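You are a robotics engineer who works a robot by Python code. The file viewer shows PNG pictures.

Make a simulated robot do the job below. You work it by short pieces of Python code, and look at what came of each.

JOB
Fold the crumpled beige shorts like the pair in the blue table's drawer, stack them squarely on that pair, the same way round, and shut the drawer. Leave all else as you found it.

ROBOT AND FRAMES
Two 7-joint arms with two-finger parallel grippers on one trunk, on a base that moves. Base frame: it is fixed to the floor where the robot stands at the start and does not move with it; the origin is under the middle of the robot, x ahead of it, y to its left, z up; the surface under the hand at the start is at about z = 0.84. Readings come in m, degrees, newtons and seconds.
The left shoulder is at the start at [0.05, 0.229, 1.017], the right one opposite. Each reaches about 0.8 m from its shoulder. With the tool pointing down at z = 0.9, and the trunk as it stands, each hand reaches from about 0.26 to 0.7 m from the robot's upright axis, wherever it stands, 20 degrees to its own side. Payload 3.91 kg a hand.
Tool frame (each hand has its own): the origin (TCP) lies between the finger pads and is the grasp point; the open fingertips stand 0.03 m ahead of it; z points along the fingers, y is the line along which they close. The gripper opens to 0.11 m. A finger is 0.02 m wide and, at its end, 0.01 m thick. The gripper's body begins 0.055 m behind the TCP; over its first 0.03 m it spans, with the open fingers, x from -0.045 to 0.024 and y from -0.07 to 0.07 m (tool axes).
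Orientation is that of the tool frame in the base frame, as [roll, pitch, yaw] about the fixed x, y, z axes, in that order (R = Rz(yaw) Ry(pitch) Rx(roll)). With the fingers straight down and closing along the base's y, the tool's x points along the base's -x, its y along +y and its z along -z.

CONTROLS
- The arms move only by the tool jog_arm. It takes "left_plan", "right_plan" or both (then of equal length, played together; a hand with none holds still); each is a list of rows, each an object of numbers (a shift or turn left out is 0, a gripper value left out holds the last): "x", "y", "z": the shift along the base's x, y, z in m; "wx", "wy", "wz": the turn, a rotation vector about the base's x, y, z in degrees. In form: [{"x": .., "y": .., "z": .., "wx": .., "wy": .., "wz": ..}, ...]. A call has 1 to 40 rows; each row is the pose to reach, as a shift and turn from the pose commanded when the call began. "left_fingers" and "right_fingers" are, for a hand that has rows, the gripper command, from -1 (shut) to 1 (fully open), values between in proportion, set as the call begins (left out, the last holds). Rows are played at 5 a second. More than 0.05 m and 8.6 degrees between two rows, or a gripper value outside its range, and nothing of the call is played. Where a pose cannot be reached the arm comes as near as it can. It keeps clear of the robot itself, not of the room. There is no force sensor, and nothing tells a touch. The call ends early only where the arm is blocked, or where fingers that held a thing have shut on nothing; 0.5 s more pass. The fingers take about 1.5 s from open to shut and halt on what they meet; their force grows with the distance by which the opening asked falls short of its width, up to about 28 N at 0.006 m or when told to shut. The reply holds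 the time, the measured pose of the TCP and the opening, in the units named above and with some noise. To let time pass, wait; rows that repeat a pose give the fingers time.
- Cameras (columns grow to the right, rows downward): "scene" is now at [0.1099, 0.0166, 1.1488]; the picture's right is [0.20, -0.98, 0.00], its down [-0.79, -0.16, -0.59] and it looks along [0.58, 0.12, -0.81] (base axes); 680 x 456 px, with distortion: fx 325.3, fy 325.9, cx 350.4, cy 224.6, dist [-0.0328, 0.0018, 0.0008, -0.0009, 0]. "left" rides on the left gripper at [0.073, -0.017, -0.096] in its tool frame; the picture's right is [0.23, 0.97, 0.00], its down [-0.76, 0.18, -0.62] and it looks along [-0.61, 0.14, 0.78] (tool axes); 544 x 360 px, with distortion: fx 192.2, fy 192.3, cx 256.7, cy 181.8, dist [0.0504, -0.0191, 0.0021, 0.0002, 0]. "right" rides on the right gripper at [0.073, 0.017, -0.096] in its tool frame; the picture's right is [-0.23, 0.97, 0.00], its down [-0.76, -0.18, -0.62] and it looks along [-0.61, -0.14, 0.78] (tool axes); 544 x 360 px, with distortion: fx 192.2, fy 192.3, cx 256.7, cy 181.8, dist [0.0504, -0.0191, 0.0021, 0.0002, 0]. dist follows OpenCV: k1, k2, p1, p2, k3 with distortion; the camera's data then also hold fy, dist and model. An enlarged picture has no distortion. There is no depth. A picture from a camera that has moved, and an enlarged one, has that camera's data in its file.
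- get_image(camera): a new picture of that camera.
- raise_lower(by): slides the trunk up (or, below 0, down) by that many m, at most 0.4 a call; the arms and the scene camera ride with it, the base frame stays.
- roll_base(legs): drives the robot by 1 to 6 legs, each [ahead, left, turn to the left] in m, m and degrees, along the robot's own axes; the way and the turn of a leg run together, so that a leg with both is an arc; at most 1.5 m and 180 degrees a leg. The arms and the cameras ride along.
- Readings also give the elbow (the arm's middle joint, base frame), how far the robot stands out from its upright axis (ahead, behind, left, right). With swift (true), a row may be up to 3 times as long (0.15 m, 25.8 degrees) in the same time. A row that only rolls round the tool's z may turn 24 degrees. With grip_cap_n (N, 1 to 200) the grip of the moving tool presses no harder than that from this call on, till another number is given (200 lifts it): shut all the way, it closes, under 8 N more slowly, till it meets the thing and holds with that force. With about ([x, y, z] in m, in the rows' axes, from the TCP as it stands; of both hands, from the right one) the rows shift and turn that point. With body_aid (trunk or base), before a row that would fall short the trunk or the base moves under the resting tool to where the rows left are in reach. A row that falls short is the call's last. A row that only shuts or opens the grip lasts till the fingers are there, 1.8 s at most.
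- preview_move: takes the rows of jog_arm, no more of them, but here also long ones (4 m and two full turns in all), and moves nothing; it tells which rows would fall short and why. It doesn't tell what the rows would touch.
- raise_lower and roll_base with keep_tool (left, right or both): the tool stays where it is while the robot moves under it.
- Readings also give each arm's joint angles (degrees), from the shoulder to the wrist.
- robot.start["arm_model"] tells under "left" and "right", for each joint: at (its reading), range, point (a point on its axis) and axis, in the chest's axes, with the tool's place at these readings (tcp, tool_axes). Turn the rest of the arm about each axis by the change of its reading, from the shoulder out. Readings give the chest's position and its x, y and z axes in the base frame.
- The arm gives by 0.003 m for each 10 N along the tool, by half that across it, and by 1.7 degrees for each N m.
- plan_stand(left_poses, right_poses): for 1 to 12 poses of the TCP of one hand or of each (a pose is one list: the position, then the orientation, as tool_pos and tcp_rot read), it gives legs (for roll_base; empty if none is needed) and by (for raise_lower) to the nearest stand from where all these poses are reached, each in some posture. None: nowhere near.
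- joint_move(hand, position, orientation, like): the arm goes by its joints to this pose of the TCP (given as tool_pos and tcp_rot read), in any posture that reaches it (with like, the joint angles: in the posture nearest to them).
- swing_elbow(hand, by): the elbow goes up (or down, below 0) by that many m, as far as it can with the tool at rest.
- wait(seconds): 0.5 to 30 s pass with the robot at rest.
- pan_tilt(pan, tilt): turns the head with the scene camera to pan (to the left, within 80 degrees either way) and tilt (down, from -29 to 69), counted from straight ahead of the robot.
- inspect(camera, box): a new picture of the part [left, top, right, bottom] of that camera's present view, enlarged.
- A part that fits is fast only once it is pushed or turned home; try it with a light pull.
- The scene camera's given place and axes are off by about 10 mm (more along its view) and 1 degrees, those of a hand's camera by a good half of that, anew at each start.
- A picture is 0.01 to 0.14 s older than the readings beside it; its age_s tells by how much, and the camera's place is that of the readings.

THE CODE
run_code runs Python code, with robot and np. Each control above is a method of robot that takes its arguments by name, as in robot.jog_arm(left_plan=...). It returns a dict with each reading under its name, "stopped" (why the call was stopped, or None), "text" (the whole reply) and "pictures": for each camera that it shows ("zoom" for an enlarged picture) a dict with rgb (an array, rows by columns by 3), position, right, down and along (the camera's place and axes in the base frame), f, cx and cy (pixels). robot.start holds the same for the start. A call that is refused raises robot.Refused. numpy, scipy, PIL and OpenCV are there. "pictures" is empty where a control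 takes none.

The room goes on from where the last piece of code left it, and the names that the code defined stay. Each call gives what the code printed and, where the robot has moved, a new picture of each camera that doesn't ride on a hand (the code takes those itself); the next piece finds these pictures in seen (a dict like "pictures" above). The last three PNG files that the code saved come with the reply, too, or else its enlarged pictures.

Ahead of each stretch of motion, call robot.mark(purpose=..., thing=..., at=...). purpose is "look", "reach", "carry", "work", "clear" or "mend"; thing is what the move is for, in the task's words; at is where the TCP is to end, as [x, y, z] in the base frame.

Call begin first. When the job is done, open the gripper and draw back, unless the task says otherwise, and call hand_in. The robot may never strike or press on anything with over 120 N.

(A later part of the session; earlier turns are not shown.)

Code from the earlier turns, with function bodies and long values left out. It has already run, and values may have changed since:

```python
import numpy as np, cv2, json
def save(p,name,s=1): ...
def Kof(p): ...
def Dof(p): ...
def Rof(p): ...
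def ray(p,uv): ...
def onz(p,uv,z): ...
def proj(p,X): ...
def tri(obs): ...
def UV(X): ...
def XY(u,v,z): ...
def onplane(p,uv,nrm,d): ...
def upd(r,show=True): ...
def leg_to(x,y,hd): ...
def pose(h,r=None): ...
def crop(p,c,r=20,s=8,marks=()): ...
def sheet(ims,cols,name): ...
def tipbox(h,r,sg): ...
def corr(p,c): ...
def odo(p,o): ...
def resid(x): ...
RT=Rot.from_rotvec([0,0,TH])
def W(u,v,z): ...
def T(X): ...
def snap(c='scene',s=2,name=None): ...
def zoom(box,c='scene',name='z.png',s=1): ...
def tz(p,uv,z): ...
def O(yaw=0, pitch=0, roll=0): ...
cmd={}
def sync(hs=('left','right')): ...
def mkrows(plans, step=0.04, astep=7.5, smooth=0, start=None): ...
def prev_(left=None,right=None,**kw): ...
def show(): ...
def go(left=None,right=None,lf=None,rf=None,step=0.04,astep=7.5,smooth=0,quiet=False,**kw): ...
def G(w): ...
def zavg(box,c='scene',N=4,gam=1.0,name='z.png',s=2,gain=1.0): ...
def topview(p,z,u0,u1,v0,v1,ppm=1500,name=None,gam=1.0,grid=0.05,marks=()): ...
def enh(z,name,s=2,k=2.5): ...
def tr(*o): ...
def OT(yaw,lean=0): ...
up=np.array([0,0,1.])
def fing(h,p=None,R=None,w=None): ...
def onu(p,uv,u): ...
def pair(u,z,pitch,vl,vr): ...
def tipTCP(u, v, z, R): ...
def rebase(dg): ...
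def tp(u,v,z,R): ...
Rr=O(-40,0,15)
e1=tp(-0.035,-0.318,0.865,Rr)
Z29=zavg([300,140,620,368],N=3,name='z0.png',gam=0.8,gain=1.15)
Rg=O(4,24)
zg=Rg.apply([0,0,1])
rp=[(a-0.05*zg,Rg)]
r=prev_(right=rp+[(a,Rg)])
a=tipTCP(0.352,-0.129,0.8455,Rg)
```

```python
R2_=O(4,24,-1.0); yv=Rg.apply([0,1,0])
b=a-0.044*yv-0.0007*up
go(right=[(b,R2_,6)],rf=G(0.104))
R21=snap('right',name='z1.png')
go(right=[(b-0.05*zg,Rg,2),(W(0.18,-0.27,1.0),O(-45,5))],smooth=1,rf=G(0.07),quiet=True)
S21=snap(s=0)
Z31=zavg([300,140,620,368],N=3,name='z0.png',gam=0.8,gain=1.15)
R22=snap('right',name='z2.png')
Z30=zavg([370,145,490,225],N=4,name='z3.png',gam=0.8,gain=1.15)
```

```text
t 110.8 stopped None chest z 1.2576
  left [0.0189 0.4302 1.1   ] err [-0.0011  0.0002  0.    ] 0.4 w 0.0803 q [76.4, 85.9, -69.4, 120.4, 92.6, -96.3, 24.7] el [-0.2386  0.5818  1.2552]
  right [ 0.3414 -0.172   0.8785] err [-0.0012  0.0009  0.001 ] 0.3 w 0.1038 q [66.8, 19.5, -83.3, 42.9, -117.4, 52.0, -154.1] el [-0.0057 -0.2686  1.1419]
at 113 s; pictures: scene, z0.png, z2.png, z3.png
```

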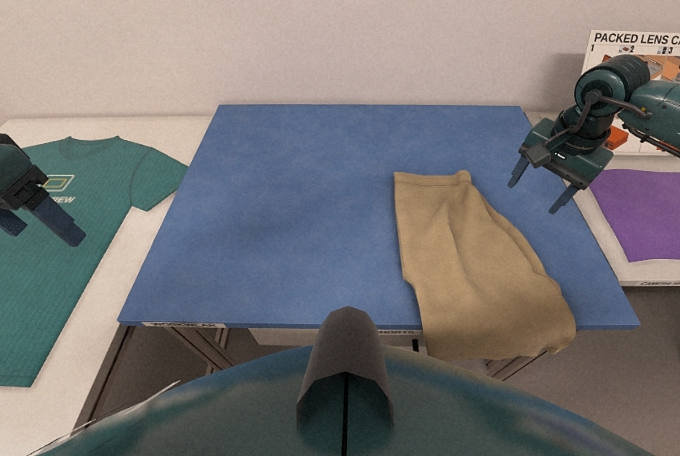

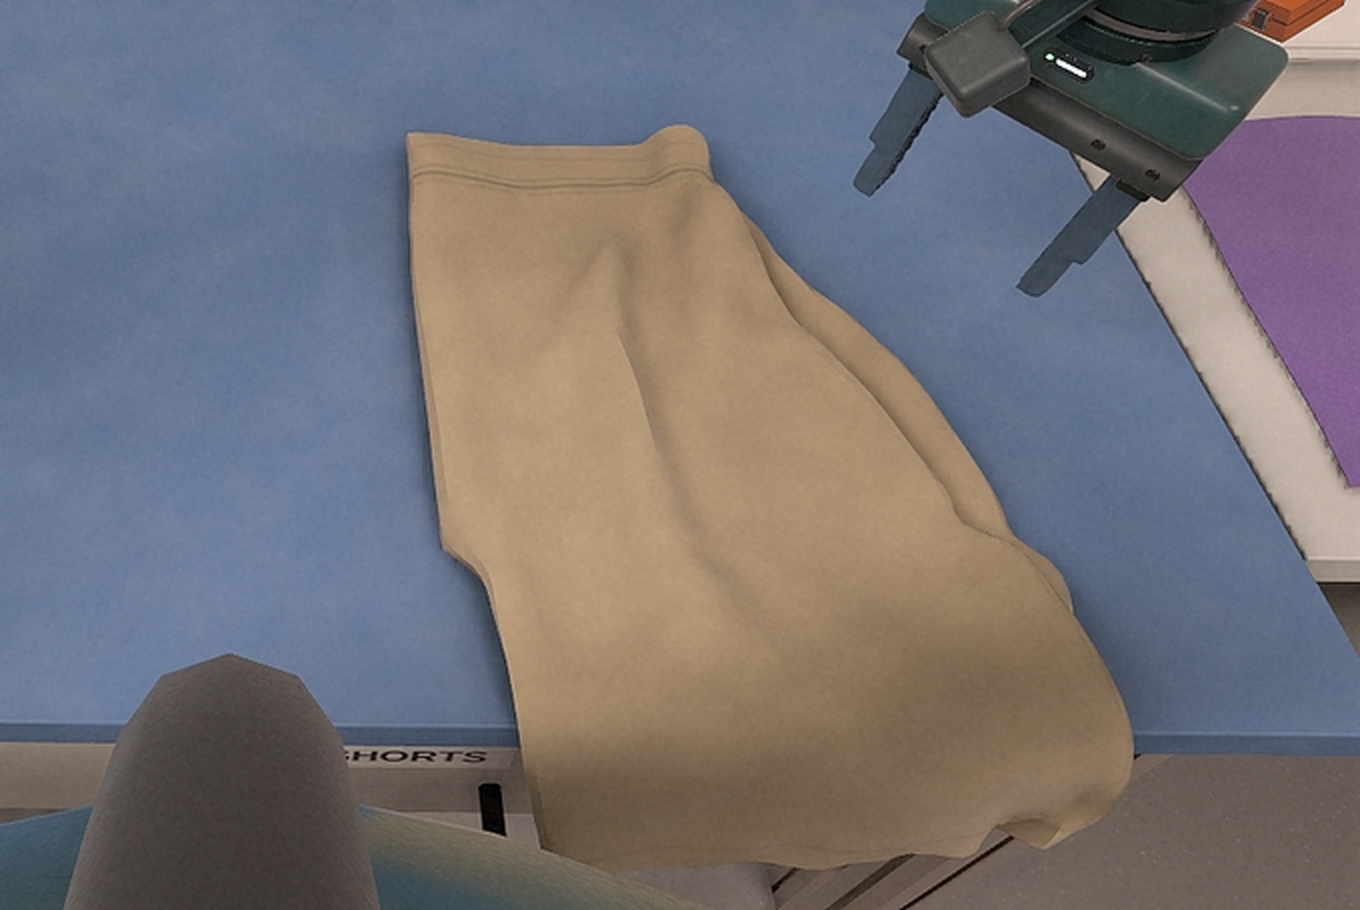

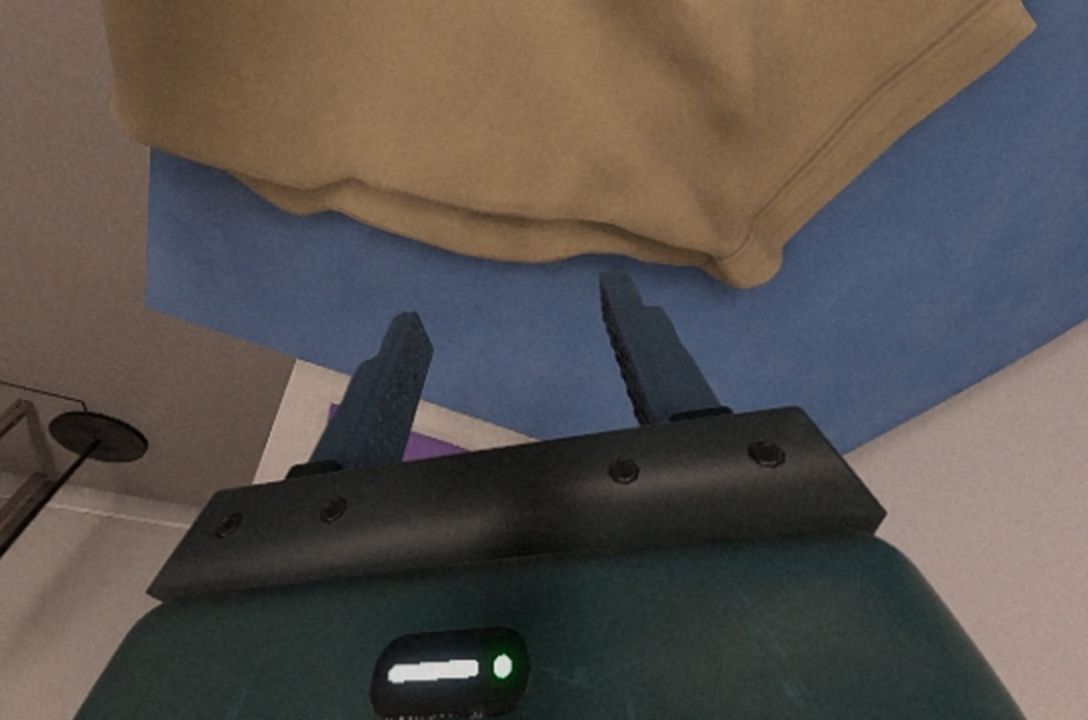

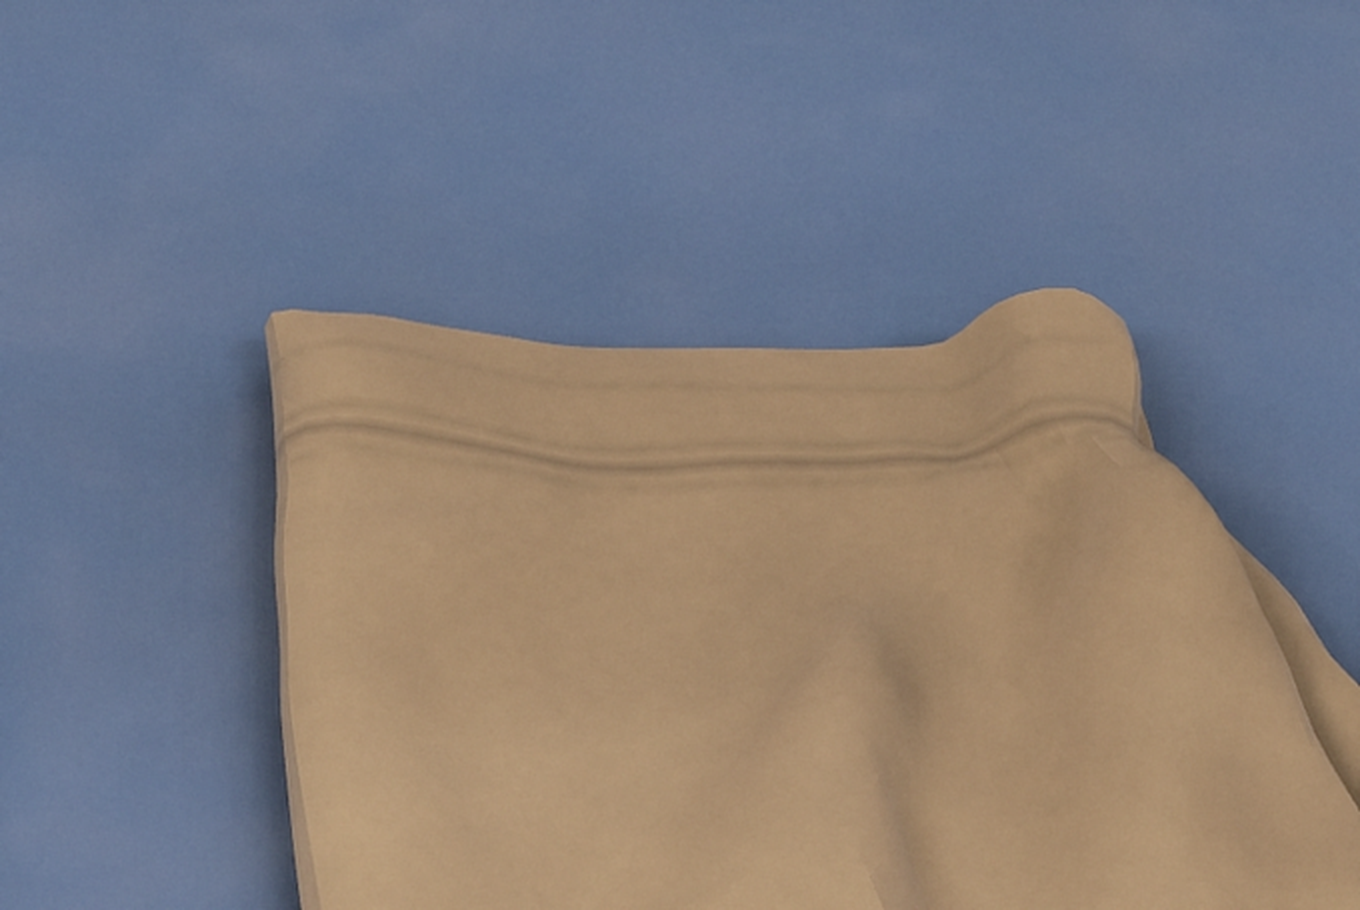

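```python
topview(Z31,0.848,-0.12,0.46,-0.42,0.1,ppm=1800,name='z1.png',marks=[[(0.102,-0.03),(0.098,-0.33)]],grid=0.025)
for nm,A,B in(('wL',(407/2,133/2),(1036/2,25/2)),('notch',(962/2,520/2),(355/2,179/2)),('loop',(682/2,125/2),(750/2,287/2))):
    print(nm,T(tri([(Z31,A),(R22,B)])[0]),tri([(Z31,A),(R22,B)])[1])
print(tz(Z31,np.array([[560,146],[600,146],[442,549]])/2,0.846))
```

```text
wL [ 0.3682 -0.0524  0.8547] [array([0.1, 0.4]), array([0.6, 0.2])]
notch [ 0.1    -0.3029  0.8491] [array([-0.5, -0. ]), array([-0.3,  0.3])]
loop [ 0.3833 -0.2284  0.8439] [array([0.5, 2.9]), array([2.4, 1.2])]
[[ 0.367  -0.1482  0.846 ]
 [ 0.3671 -0.173   0.846 ]
 [ 0.0843 -0.0489  0.846 ]]
at 113 s; pictures: z1.png
```

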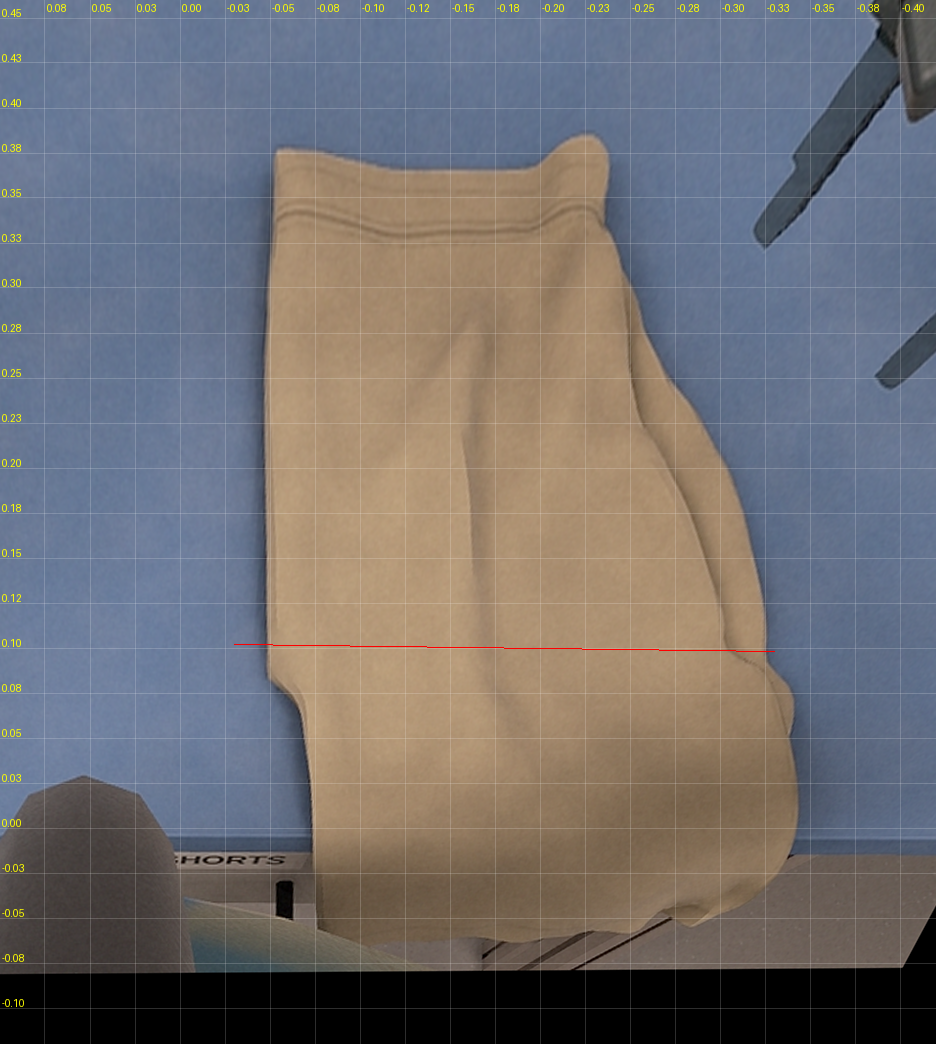

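```python
Rv=O(-90)
aL=tipTCP(0.099,-0.079,0.843,Rv); aR=tipTCP(0.098,-0.280,0.843,Rv)
lp=[(W(0.10,0.05,0.98),O(-70)),(aL+0.04*up,Rv)]; rp=[(W(0.11,-0.28,0.95),O(-80)),(aR+0.04*up,Rv)]
r=prev_(lp+[(aL,Rv)],rp+[(aR,Rv)])
if 'every row' in r['text']:
    robot.mark(purpose="reach",thing="beige shorts (line of the second fold)",at=aL.tolist())
    go(lp,rp,lf=G(0.07),rf=G(0.07),smooth=1)
    R23=snap('right',s=0); L23=snap('left',s=0)
    topview(R23,0.847,0.0,0.2,-0.38,-0.18,ppm=3000,name='z2.png',marks=fing('right',aR,Rv),grid=0.02,gam=0.8)
    topview(L23,0.847,0.0,0.2,-0.18,0.02,ppm=3000,name='z1.png',marks=fing('left',aL,Rv),grid=0.02,gam=0.8)
```

```text
16 every row is in reach
t 116.7 stopped None chest z 1.2574
  left [ 0.098  -0.0792  0.9128] err [-0.001  -0.0002 -0.0002] 0.1 w 0.0702 q [68.6, -9.7, -91.2, 63.3, 69.9, -82.9, -15.4] el [0.001  0.2017 1.147 ]
  right [ 0.0969 -0.2804  0.9127] err [-0.0011 -0.0004 -0.0003] 0.3 w 0.0697 q [57.7, 61.9, -77.0, 100.8, -107.8, 77.7, -51.1] el [-0.141  -0.448   1.1739]
at 117 s; pictures: scene, z2.png, z1.png
```

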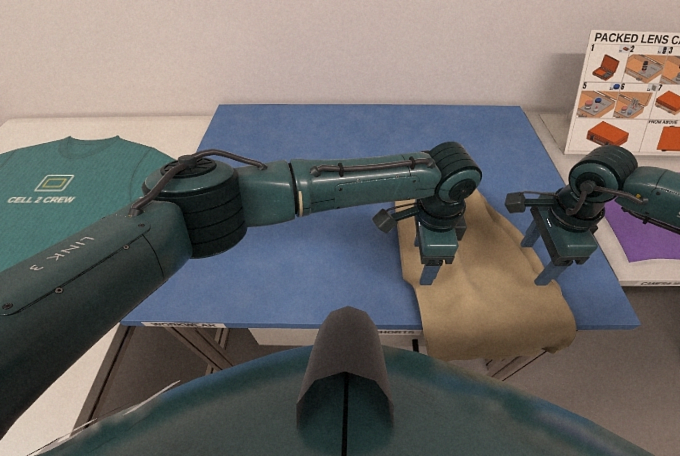

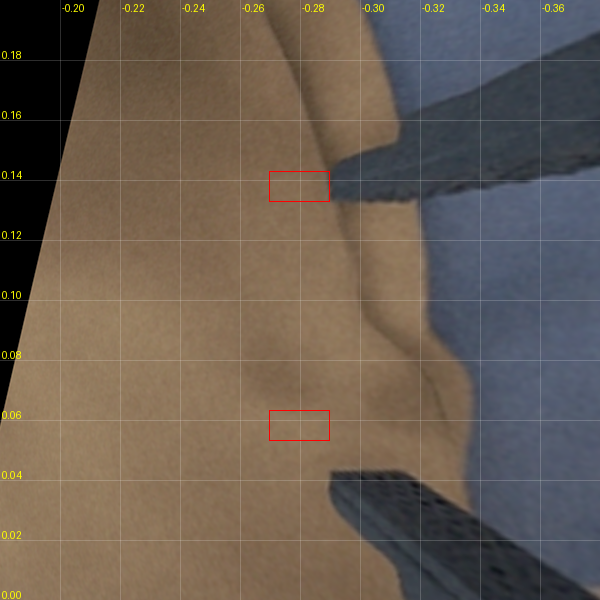

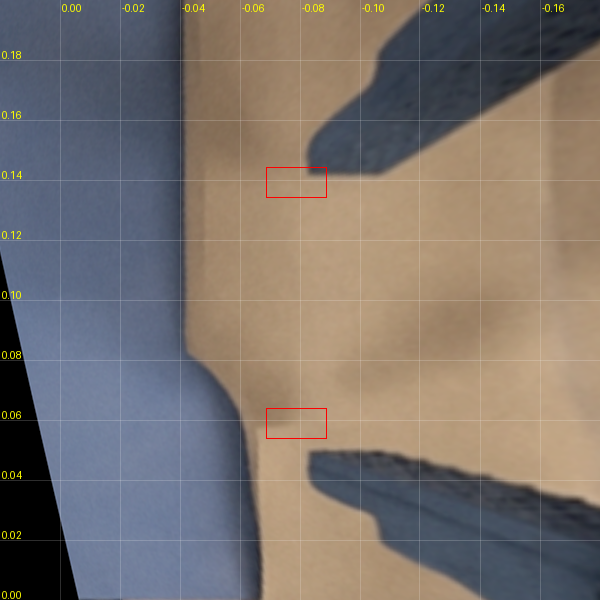

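```python
aL=tipTCP(0.100,-0.079,0.8435,Rv); aR=tipTCP(0.100,-0.276,0.8435,Rv)
go([(aL+0.012*up,Rv,2),(aL,Rv,2)],[(aR+0.012*up,Rv,2),(aR,Rv,2)])
R23=snap('right',name='z2.png'); L23=snap('left',name='z1.png')
for h in('left','right'): print(h,np.degrees(RT.inv().apply((pose(h)[1]*cmd[h][1].inv()).as_rotvec())))
```

```text
t 117.7 stopped None chest z 1.2574
  left [ 0.0988 -0.079   0.8737] err [-0.0012 -0.      0.0002] 0.2 w 0.0702 q [64.8, -11.1, -92.9, 58.1, 67.6, -78.9, -17.9] el [-0.0094  0.1946  1.1279]
  right [ 0.0989 -0.2758  0.8741] err [-0.0011  0.0002  0.0006] 0.3 w 0.0697 q [54.5, 58.8, -78.5, 96.4, -110.5, 73.5, -51.4] el [-0.1349 -0.4393  1.1572]
left [-0.2    -0.0001  0.0657]
right [-0.2001  0.1999  0.0654]
at 118 s; pictures: scene, z2.png, z1.png
```

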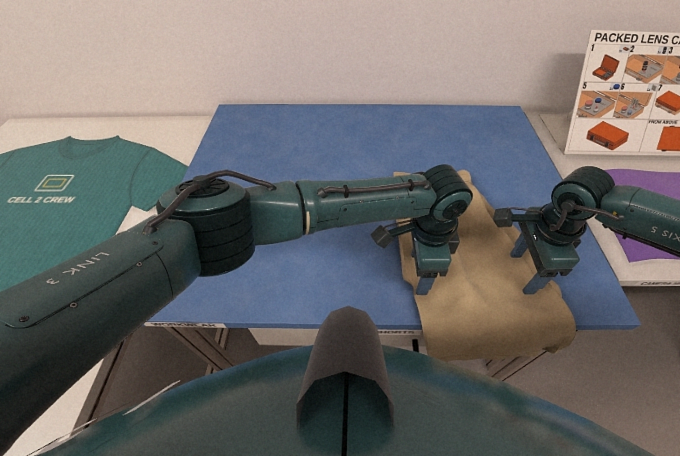

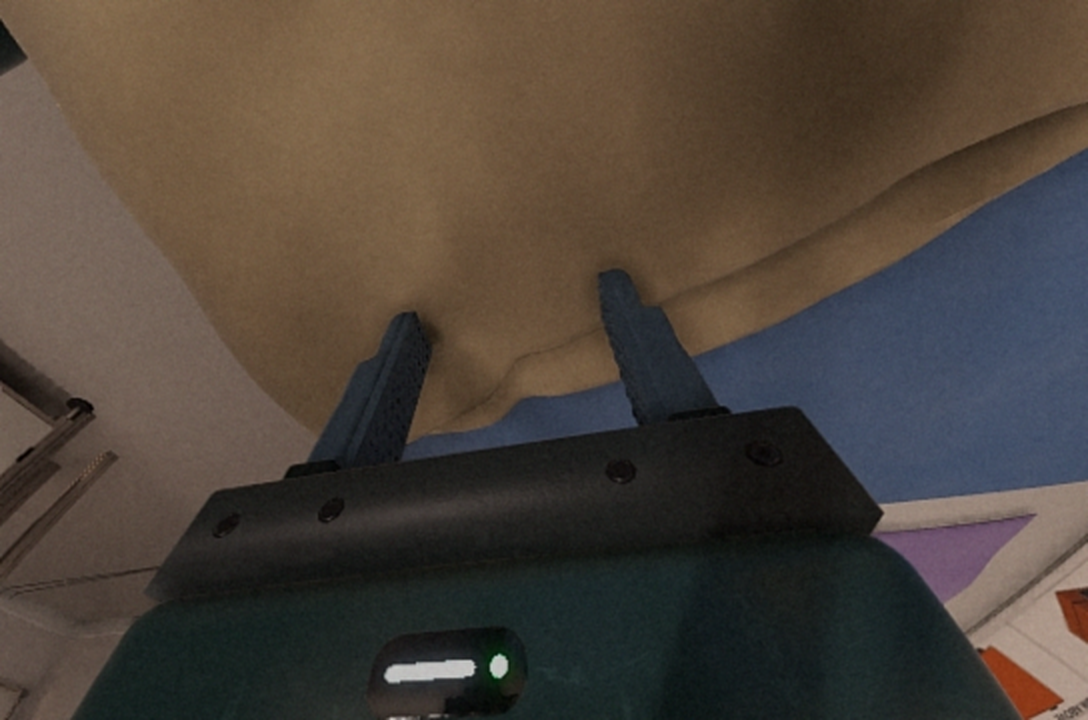

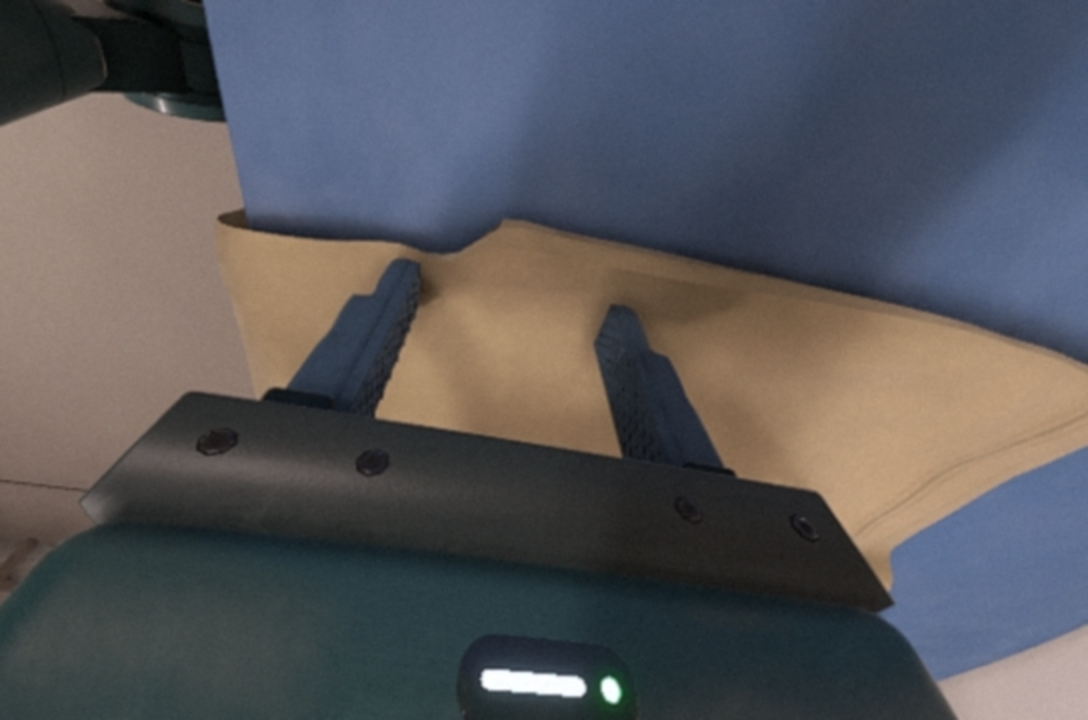

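```python
aL=aL-0.0028*up; aR=aR-0.0025*up
go([(aL,Rv)],[(aR,Rv)])
go([(aL,Rv)],[(aR,Rv)],lf=-1,rf=-1,grip_cap_n=12)
R23=snap('right',name='z2.png'); L23=snap('left',name='z1.png')
```

```text
t 118.2 stopped None chest z 1.2575
  left [ 0.0993 -0.0792  0.8718] err [-0.0007 -0.0002  0.0011] 0.2 w 0.07 q [64.6, -11.3, -93.0, 57.5, 67.5, -78.5, -18.2] el [-0.01    0.1934  1.1281]
  right [ 0.0989 -0.2757  0.8731] err [-0.0011  0.0003  0.0021] 0.2 w 0.07 q [54.3, 58.7, -78.5, 96.2, -110.6, 73.3, -51.4] el [-0.1343 -0.4378  1.1571]
t 122.8 stopped None chest z 1.2589
  left [ 0.0987 -0.0791  0.8723] err [-0.0013 -0.0001  0.0016] 0.4 w 0.0119 q [65.1, -11.3, -94.2, 57.7, 68.5, -77.8, -17.8] el [-0.0083  0.1941  1.131 ]
  right [ 0.099  -0.2754  0.8734] err [-0.001   0.0006  0.0024] 0.4 w 0.0086 q [54.0, 58.9, -78.4, 96.3, -110.7, 72.6, -51.6] el [-0.1358 -0.4397  1.1581]
at 123 s; pictures: scene, z2.png, z1.png
```

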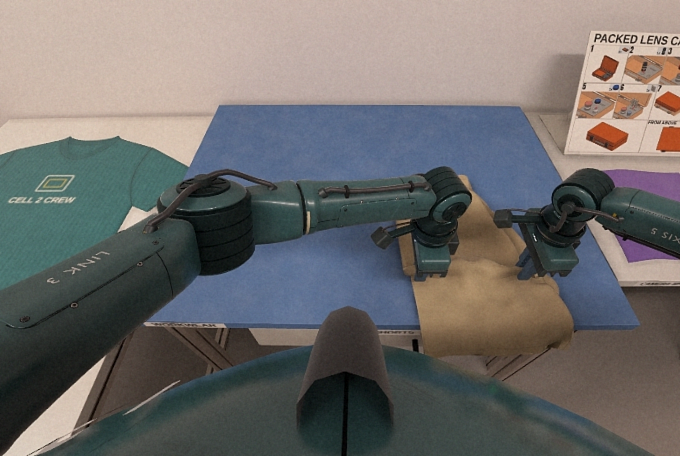

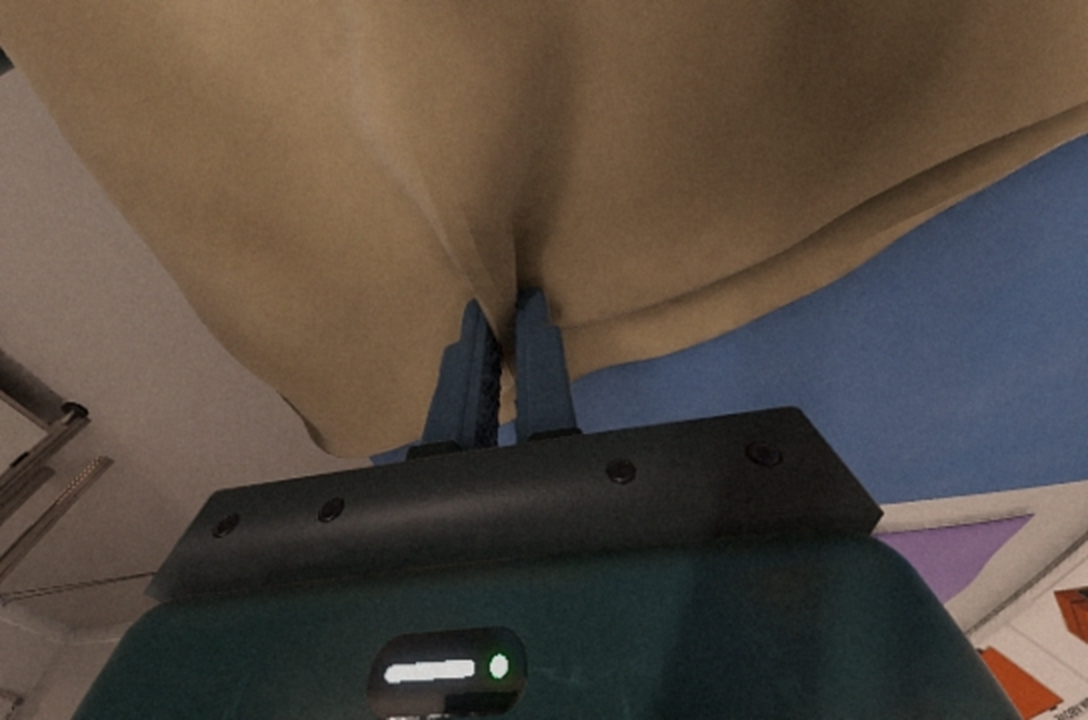

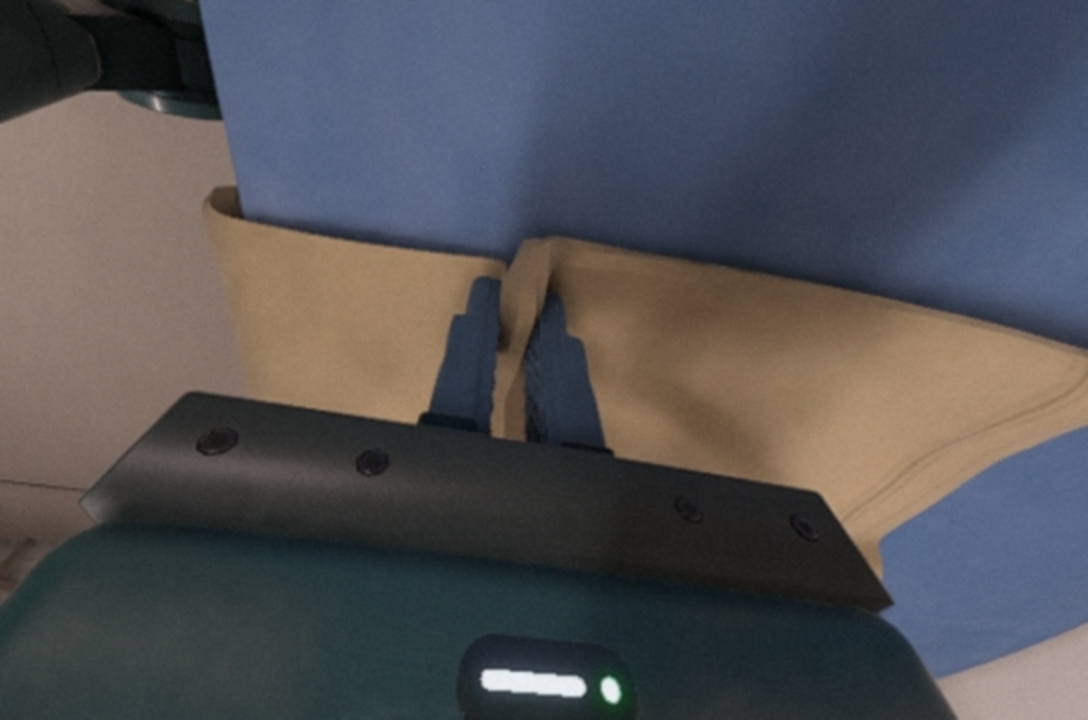

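```python
robot.mark(purpose="work",thing="beige shorts (second fold)",at=W(0.11,-0.079,0.95).tolist())
go([(aL+0.003*up,Rv)],[(aR+0.003*up,Rv)],lf=-1,rf=-1,grip_cap_n=200)
dd=RT.apply([0.01,0,0.08])
go([(aL+dd,Rv)],[(aR+dd,Rv)],step=0.025)
R24=snap('right',name='z2.png'); L24=snap('left',name='z1.png')
Z32=zavg([370,180,620,368],N=3,name='z3.png',gam=0.8,gain=1.15)
```

```text
t 123.7 stopped None chest z 1.2588
  left [ 0.0989 -0.0796  0.8739] err [-0.0011 -0.0006  0.0002] 0.2 w 0.0086 q [65.3, -11.5, -94.1, 57.4, 68.6, -78.2, -17.7] el [-0.0084  0.1917  1.132 ]
  right [ 0.0991 -0.2754  0.8744] err [-0.0009  0.0006  0.0004] 0.2 w 0.0086 q [54.1, 58.9, -78.3, 96.4, -110.6, 72.9, -51.6] el [-0.1347 -0.4392  1.1582]
t 125.1 stopped None chest z 1.2588
  left [ 0.109  -0.0794  0.9511] err [-0.001  -0.0004  0.0004] 0.3 w 0.0086 q [72.1, -9.6, -88.4, 64.0, 71.8, -86.5, -15.8] el [0.0081 0.2025 1.166 ]
  right [ 0.1096 -0.2761  0.9514] err [-0.0004 -0.0001  0.0004] 0.2 w 0.0084 q [60.9, 61.6, -74.1, 101.4, -105.2, 82.8, -51.3] el [-0.1348 -0.4478  1.1839]
at 127 s; pictures: scene, z2.png, z1.png, z3.png
```

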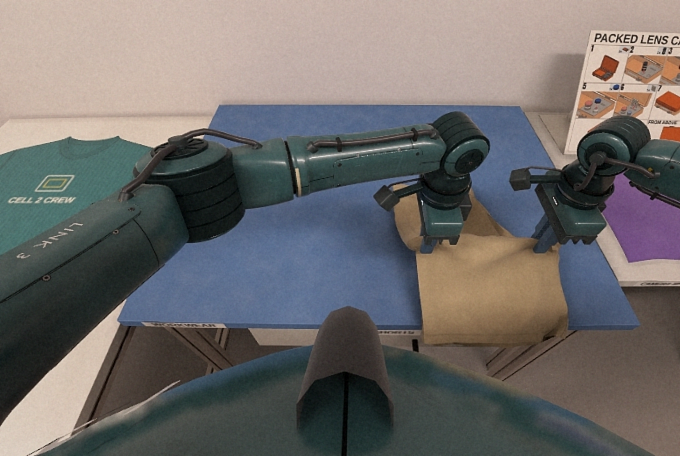

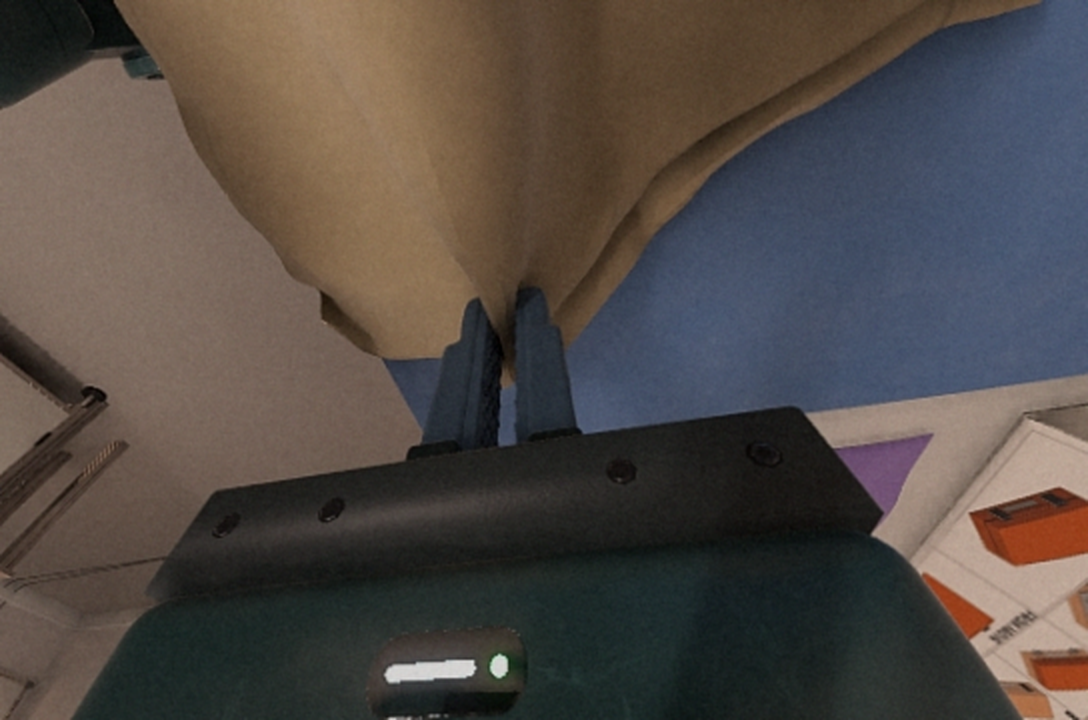

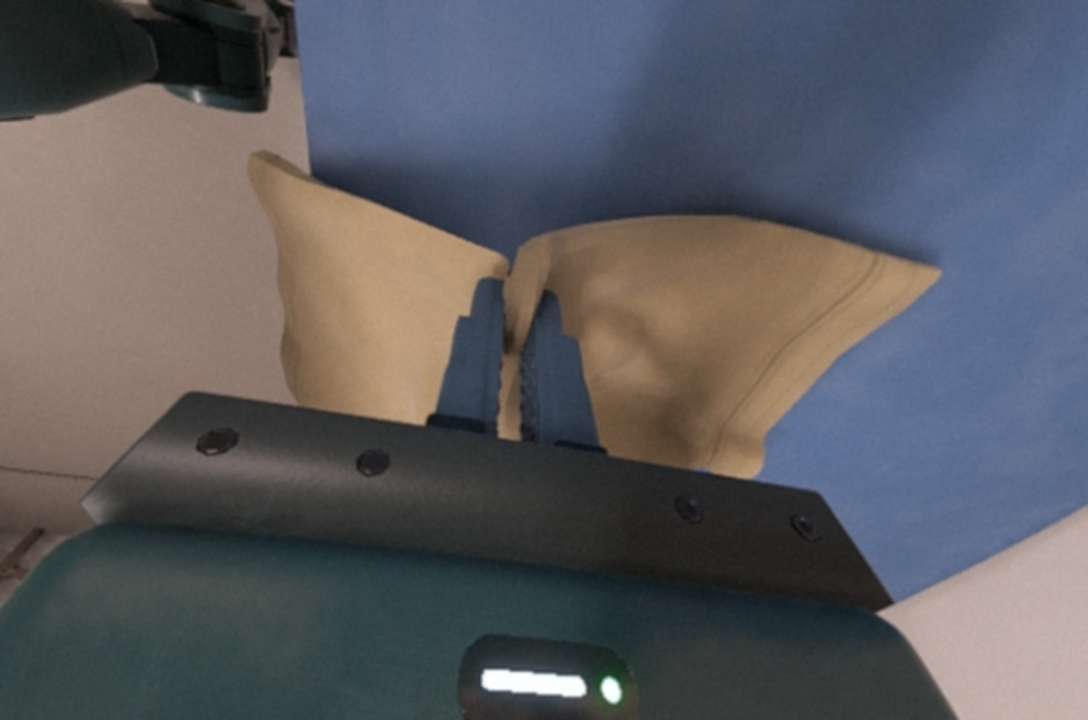

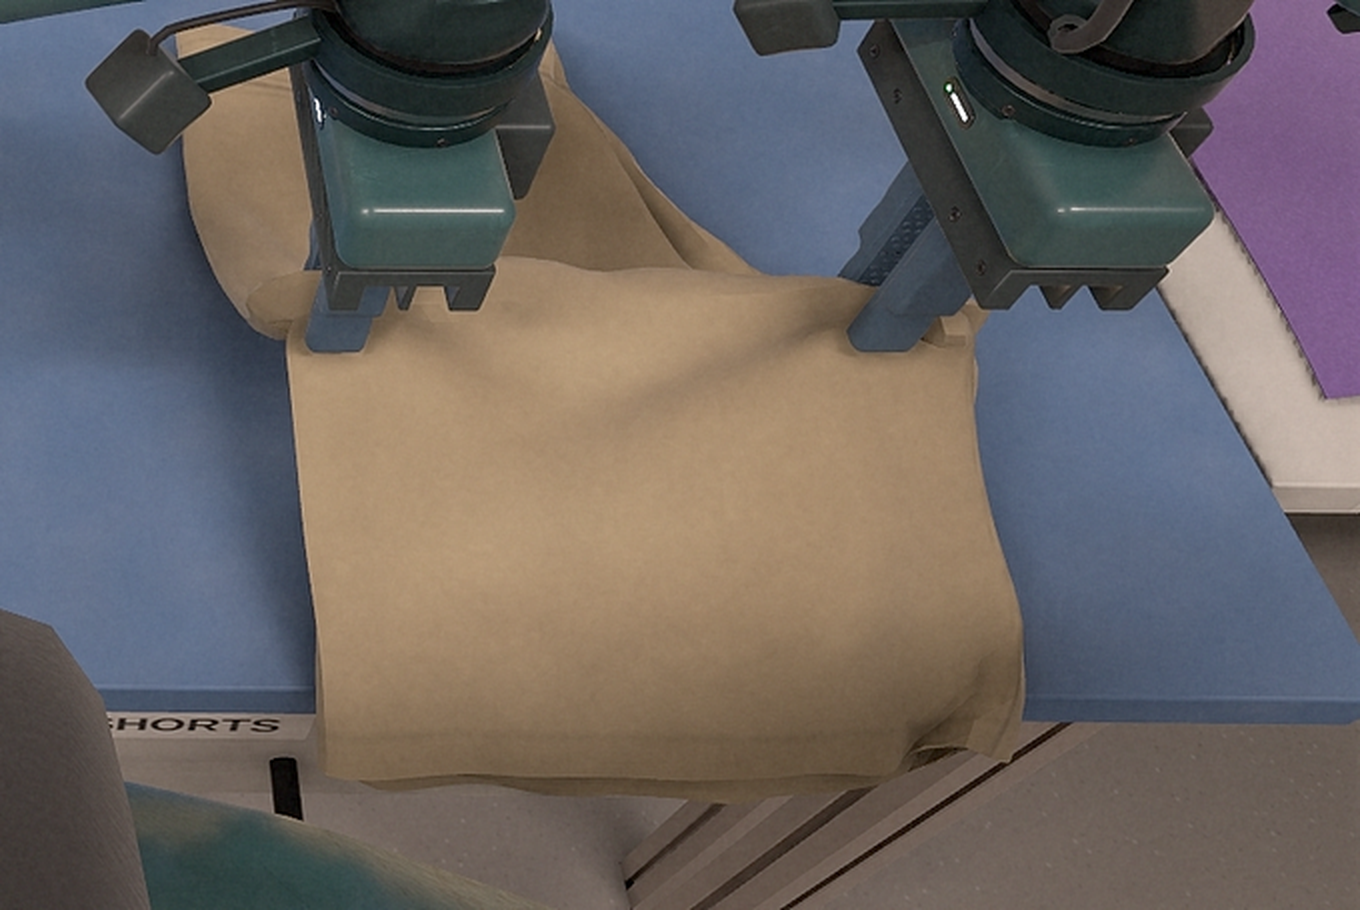

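```python
def two(u,h,pitch,vl=0.091,sp=0.198,yaw=0):
    R=O(-90+yaw,pitch); return tp(u+np.sin(np.radians(-yaw))*sp/2,vl,0.838+h,R),tp(u-np.sin(np.radians(-yaw))*sp/2,vl-sp,0.838+h,R)
seq=[two(0.16,0.19,10,-0.079),two(0.21,0.28,25,-0.06),two(0.24,0.31,35,0.091)]
r=prev_([s[0] for s in seq],[s[1] for s in seq],step=0.03)
if 'every row' in r['text']:
    go([s[0] for s in seq],[s[1] for s in seq],step=0.03,smooth=2)
    S25=snap(s=0); R25=snap('right',name='z2.png'); L25=snap('left',name='z3.png')
    Z33=zavg([220,60,520,260],N=3,name='z1.png',gam=0.8,gain=1.15)
```

```text
14 every row is in reach
t 132.3 stopped None chest z 1.2574
  left [0.2222 0.0904 1.1723] err [-0.0006 -0.0006 -0.0003] 0.3 w 0.0081 q [94.8, 21.9, -83.3, 95.5, 62.0, -87.7, -17.2] el [0.0137 0.3712 1.285 ]
  right [ 0.2223 -0.1071  1.1724] err [-0.0005 -0.0001 -0.0002] 0.2 w 0.0079 q [83.5, 37.5, -68.7, 104.0, -122.5, 91.4, -30.2] el [-0.0245 -0.3582  1.2349]
at 134 s; pictures: scene, z2.png, z3.png, z1.png
```

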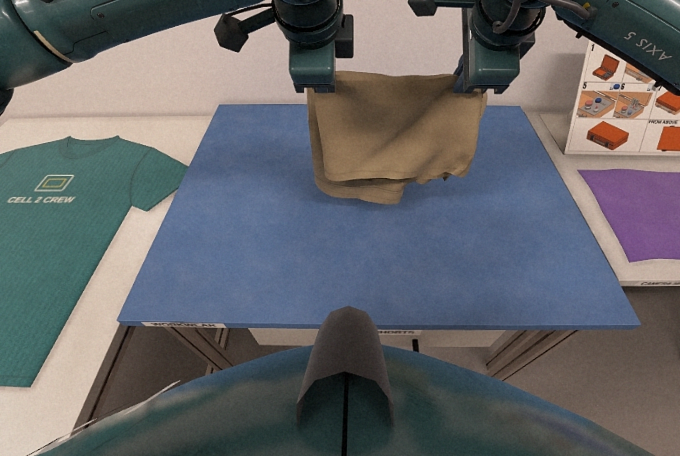

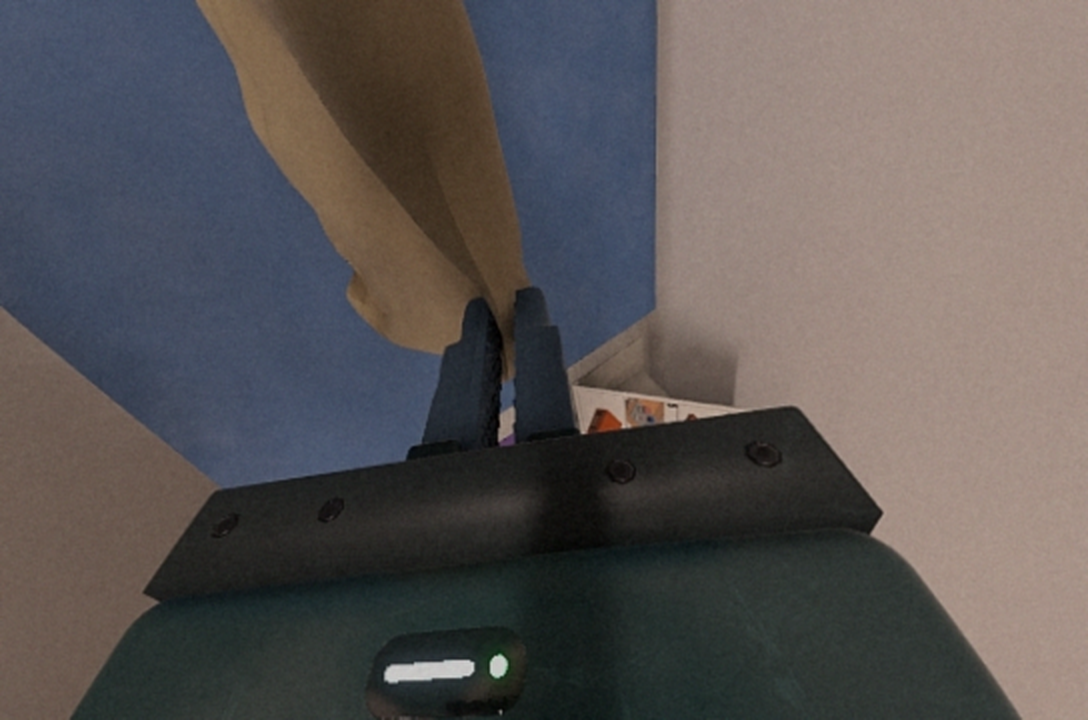

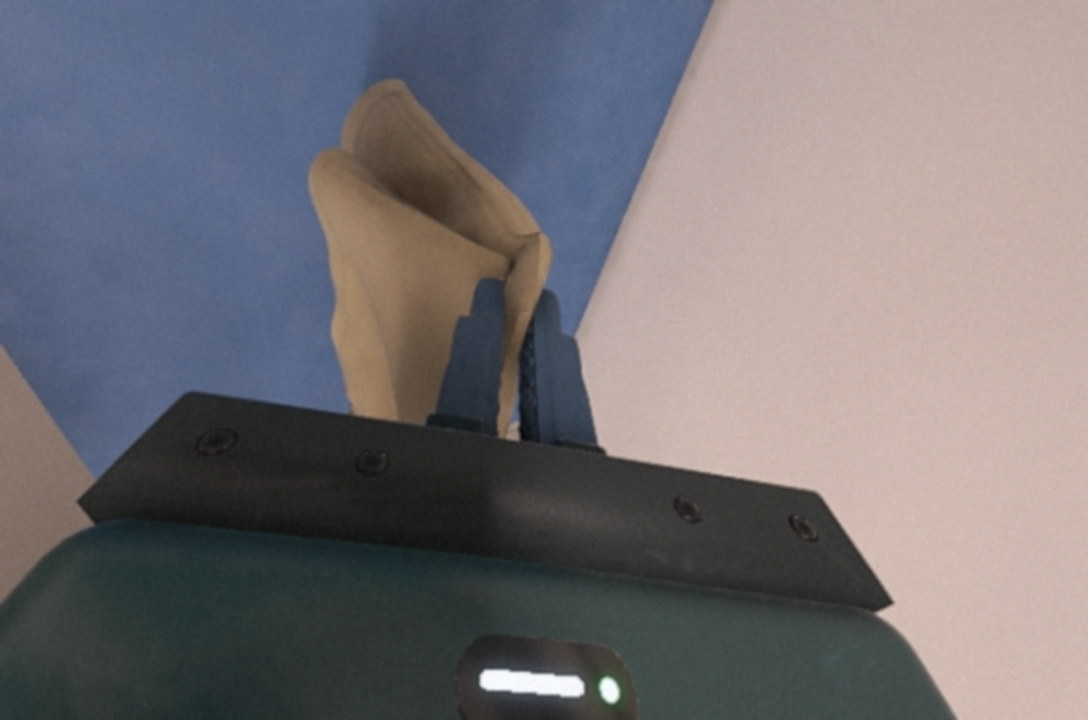

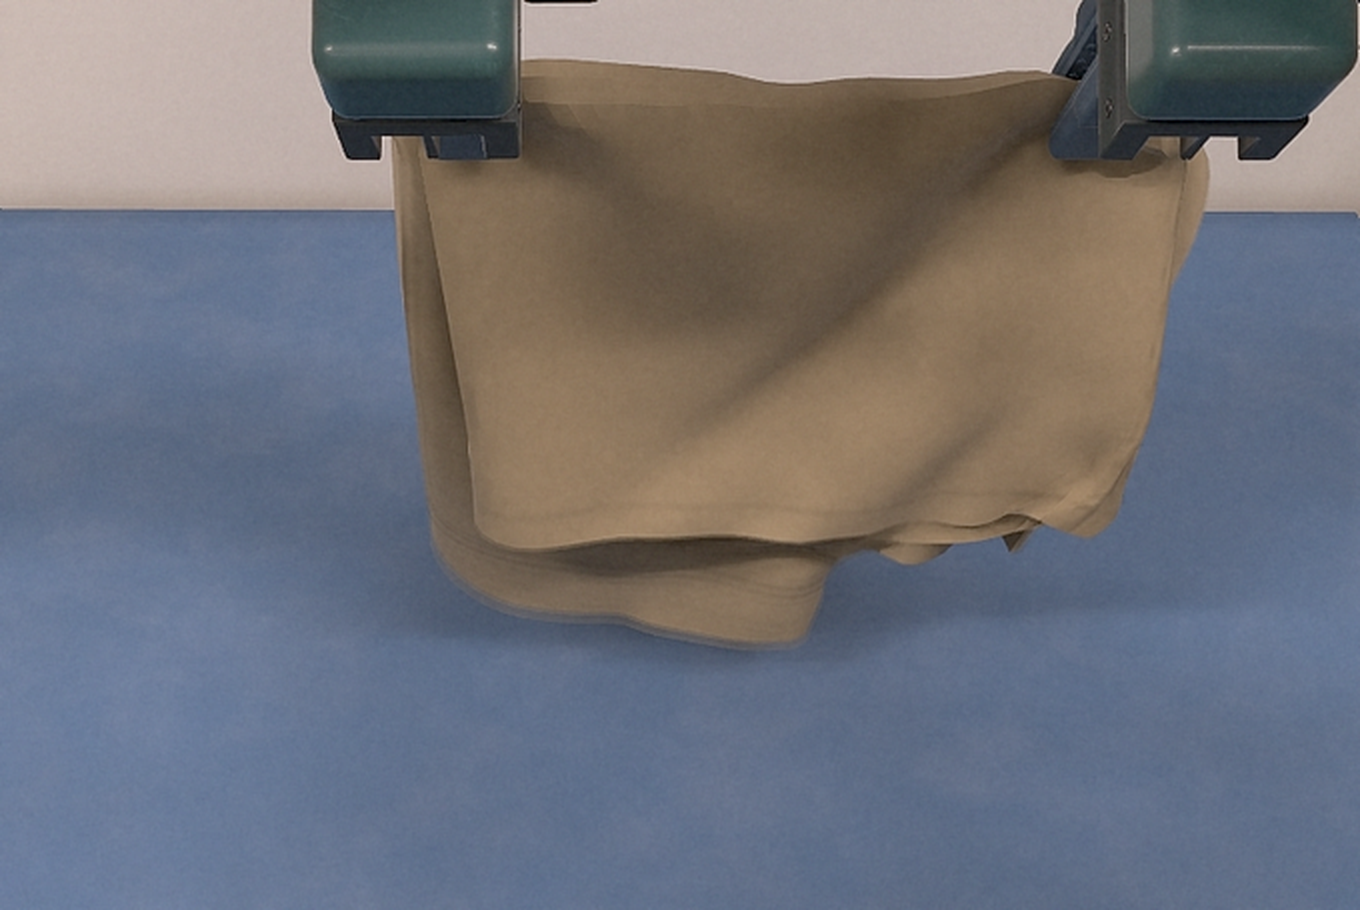

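```python
Z34=zavg([390,130,500,205],N=1,name='z1.png',gam=0.75,gain=1.2)
sh=rebase((-0.15,-0.048))
def shf(s): return [(w[0]+sh,)+tuple(w[1:]) for w in s]
seq=[two(0.29,0.275,55),two(0.25,0.215,55),two(0.16,0.135,55),two(0.075,0.06,55),two(0.0,0.02,55)]
prev_(shf([s[0] for s in seq]),shf([s[1] for s in seq]),step=0.03)
seq2=[two(0.33,0.275,35),two(0.29,0.215,35),two(0.21,0.135,35),two(0.16,0.08,35)]
prev_([s[0] for s in seq2],[s[1] for s in seq2],step=0.03)
```

```text
22 right hand would fall short: row 20, 21, 22 (row 20: joint 3, 5 at its end (1 is at the shoulder); short by 0.01 m and 1.0 degrees; another posture of the arm reaches the last pose; with body_aid the robot looks for a place from which the rows are in reach)
14 every row is in reach
at 137 s; pictures: scene, z1.png
```

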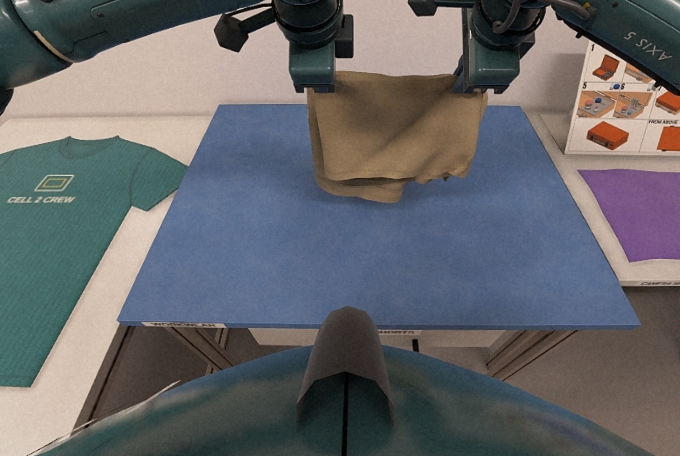

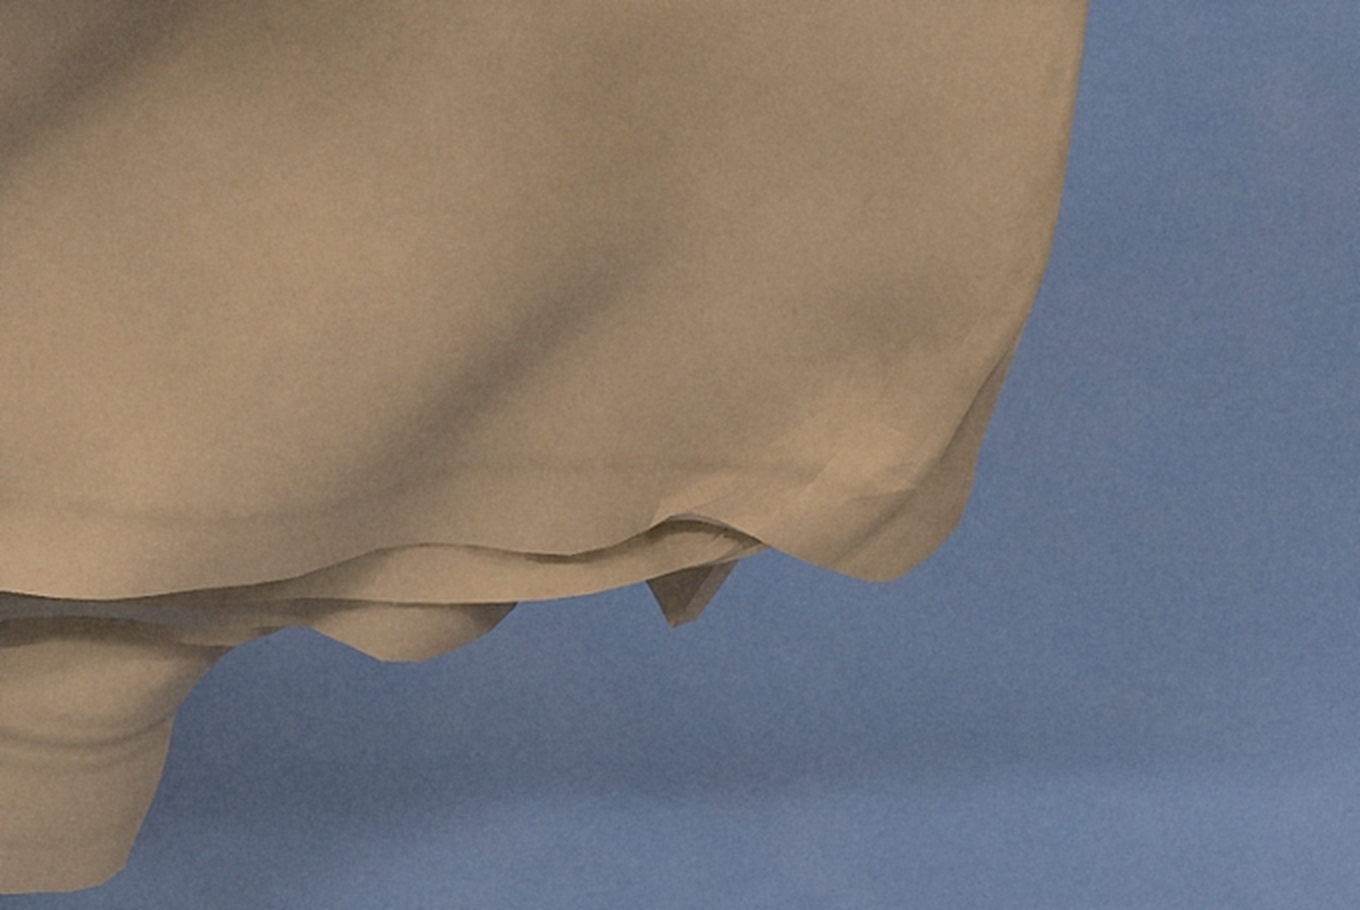

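```python
robot.mark(purpose="work",thing="beige shorts (lay down folded)",at=W(0.0,0.091,0.88).tolist())
seq2=[two(0.36,0.28,38),two(0.31,0.22,38),two(0.22,0.14,36),two(0.155,0.075,35)]
r=prev_([s[0] for s in seq2],[s[1] for s in seq2],step=0.03)
if 'every row' in r['text']:
    go([s[0] for s in seq2],[s[1] for s in seq2],step=0.03,smooth=1)
    S26=snap(s=0); R26=snap('right',name='z2.png'); L26=snap('left',name='z3.png')
    Z35=zavg([240,110,510,290],N=2,name='z1.png',gam=0.8,gain=1.15)
```

```text
16 every row is in reach
t 141.4 stopped None chest z 1.2583
  left [0.137  0.0908 0.9374] err [-0.0007 -0.0002 -0.0002] 0.2 w 0.0079 q [70.6, 24.1, -99.9, 107.1, 31.6, -79.0, 4.1] el [-0.0067  0.3831  1.158 ]
  right [ 0.1368 -0.1066  0.9381] err [-0.001   0.0004  0.0005] 0.2 w 0.0077 q [56.3, 43.8, -83.3, 115.7, -153.1, 75.6, -12.7] el [-0.0818 -0.3841  1.129 ]
at 141 s; pictures: scene, z2.png, z3.png, z1.png
```

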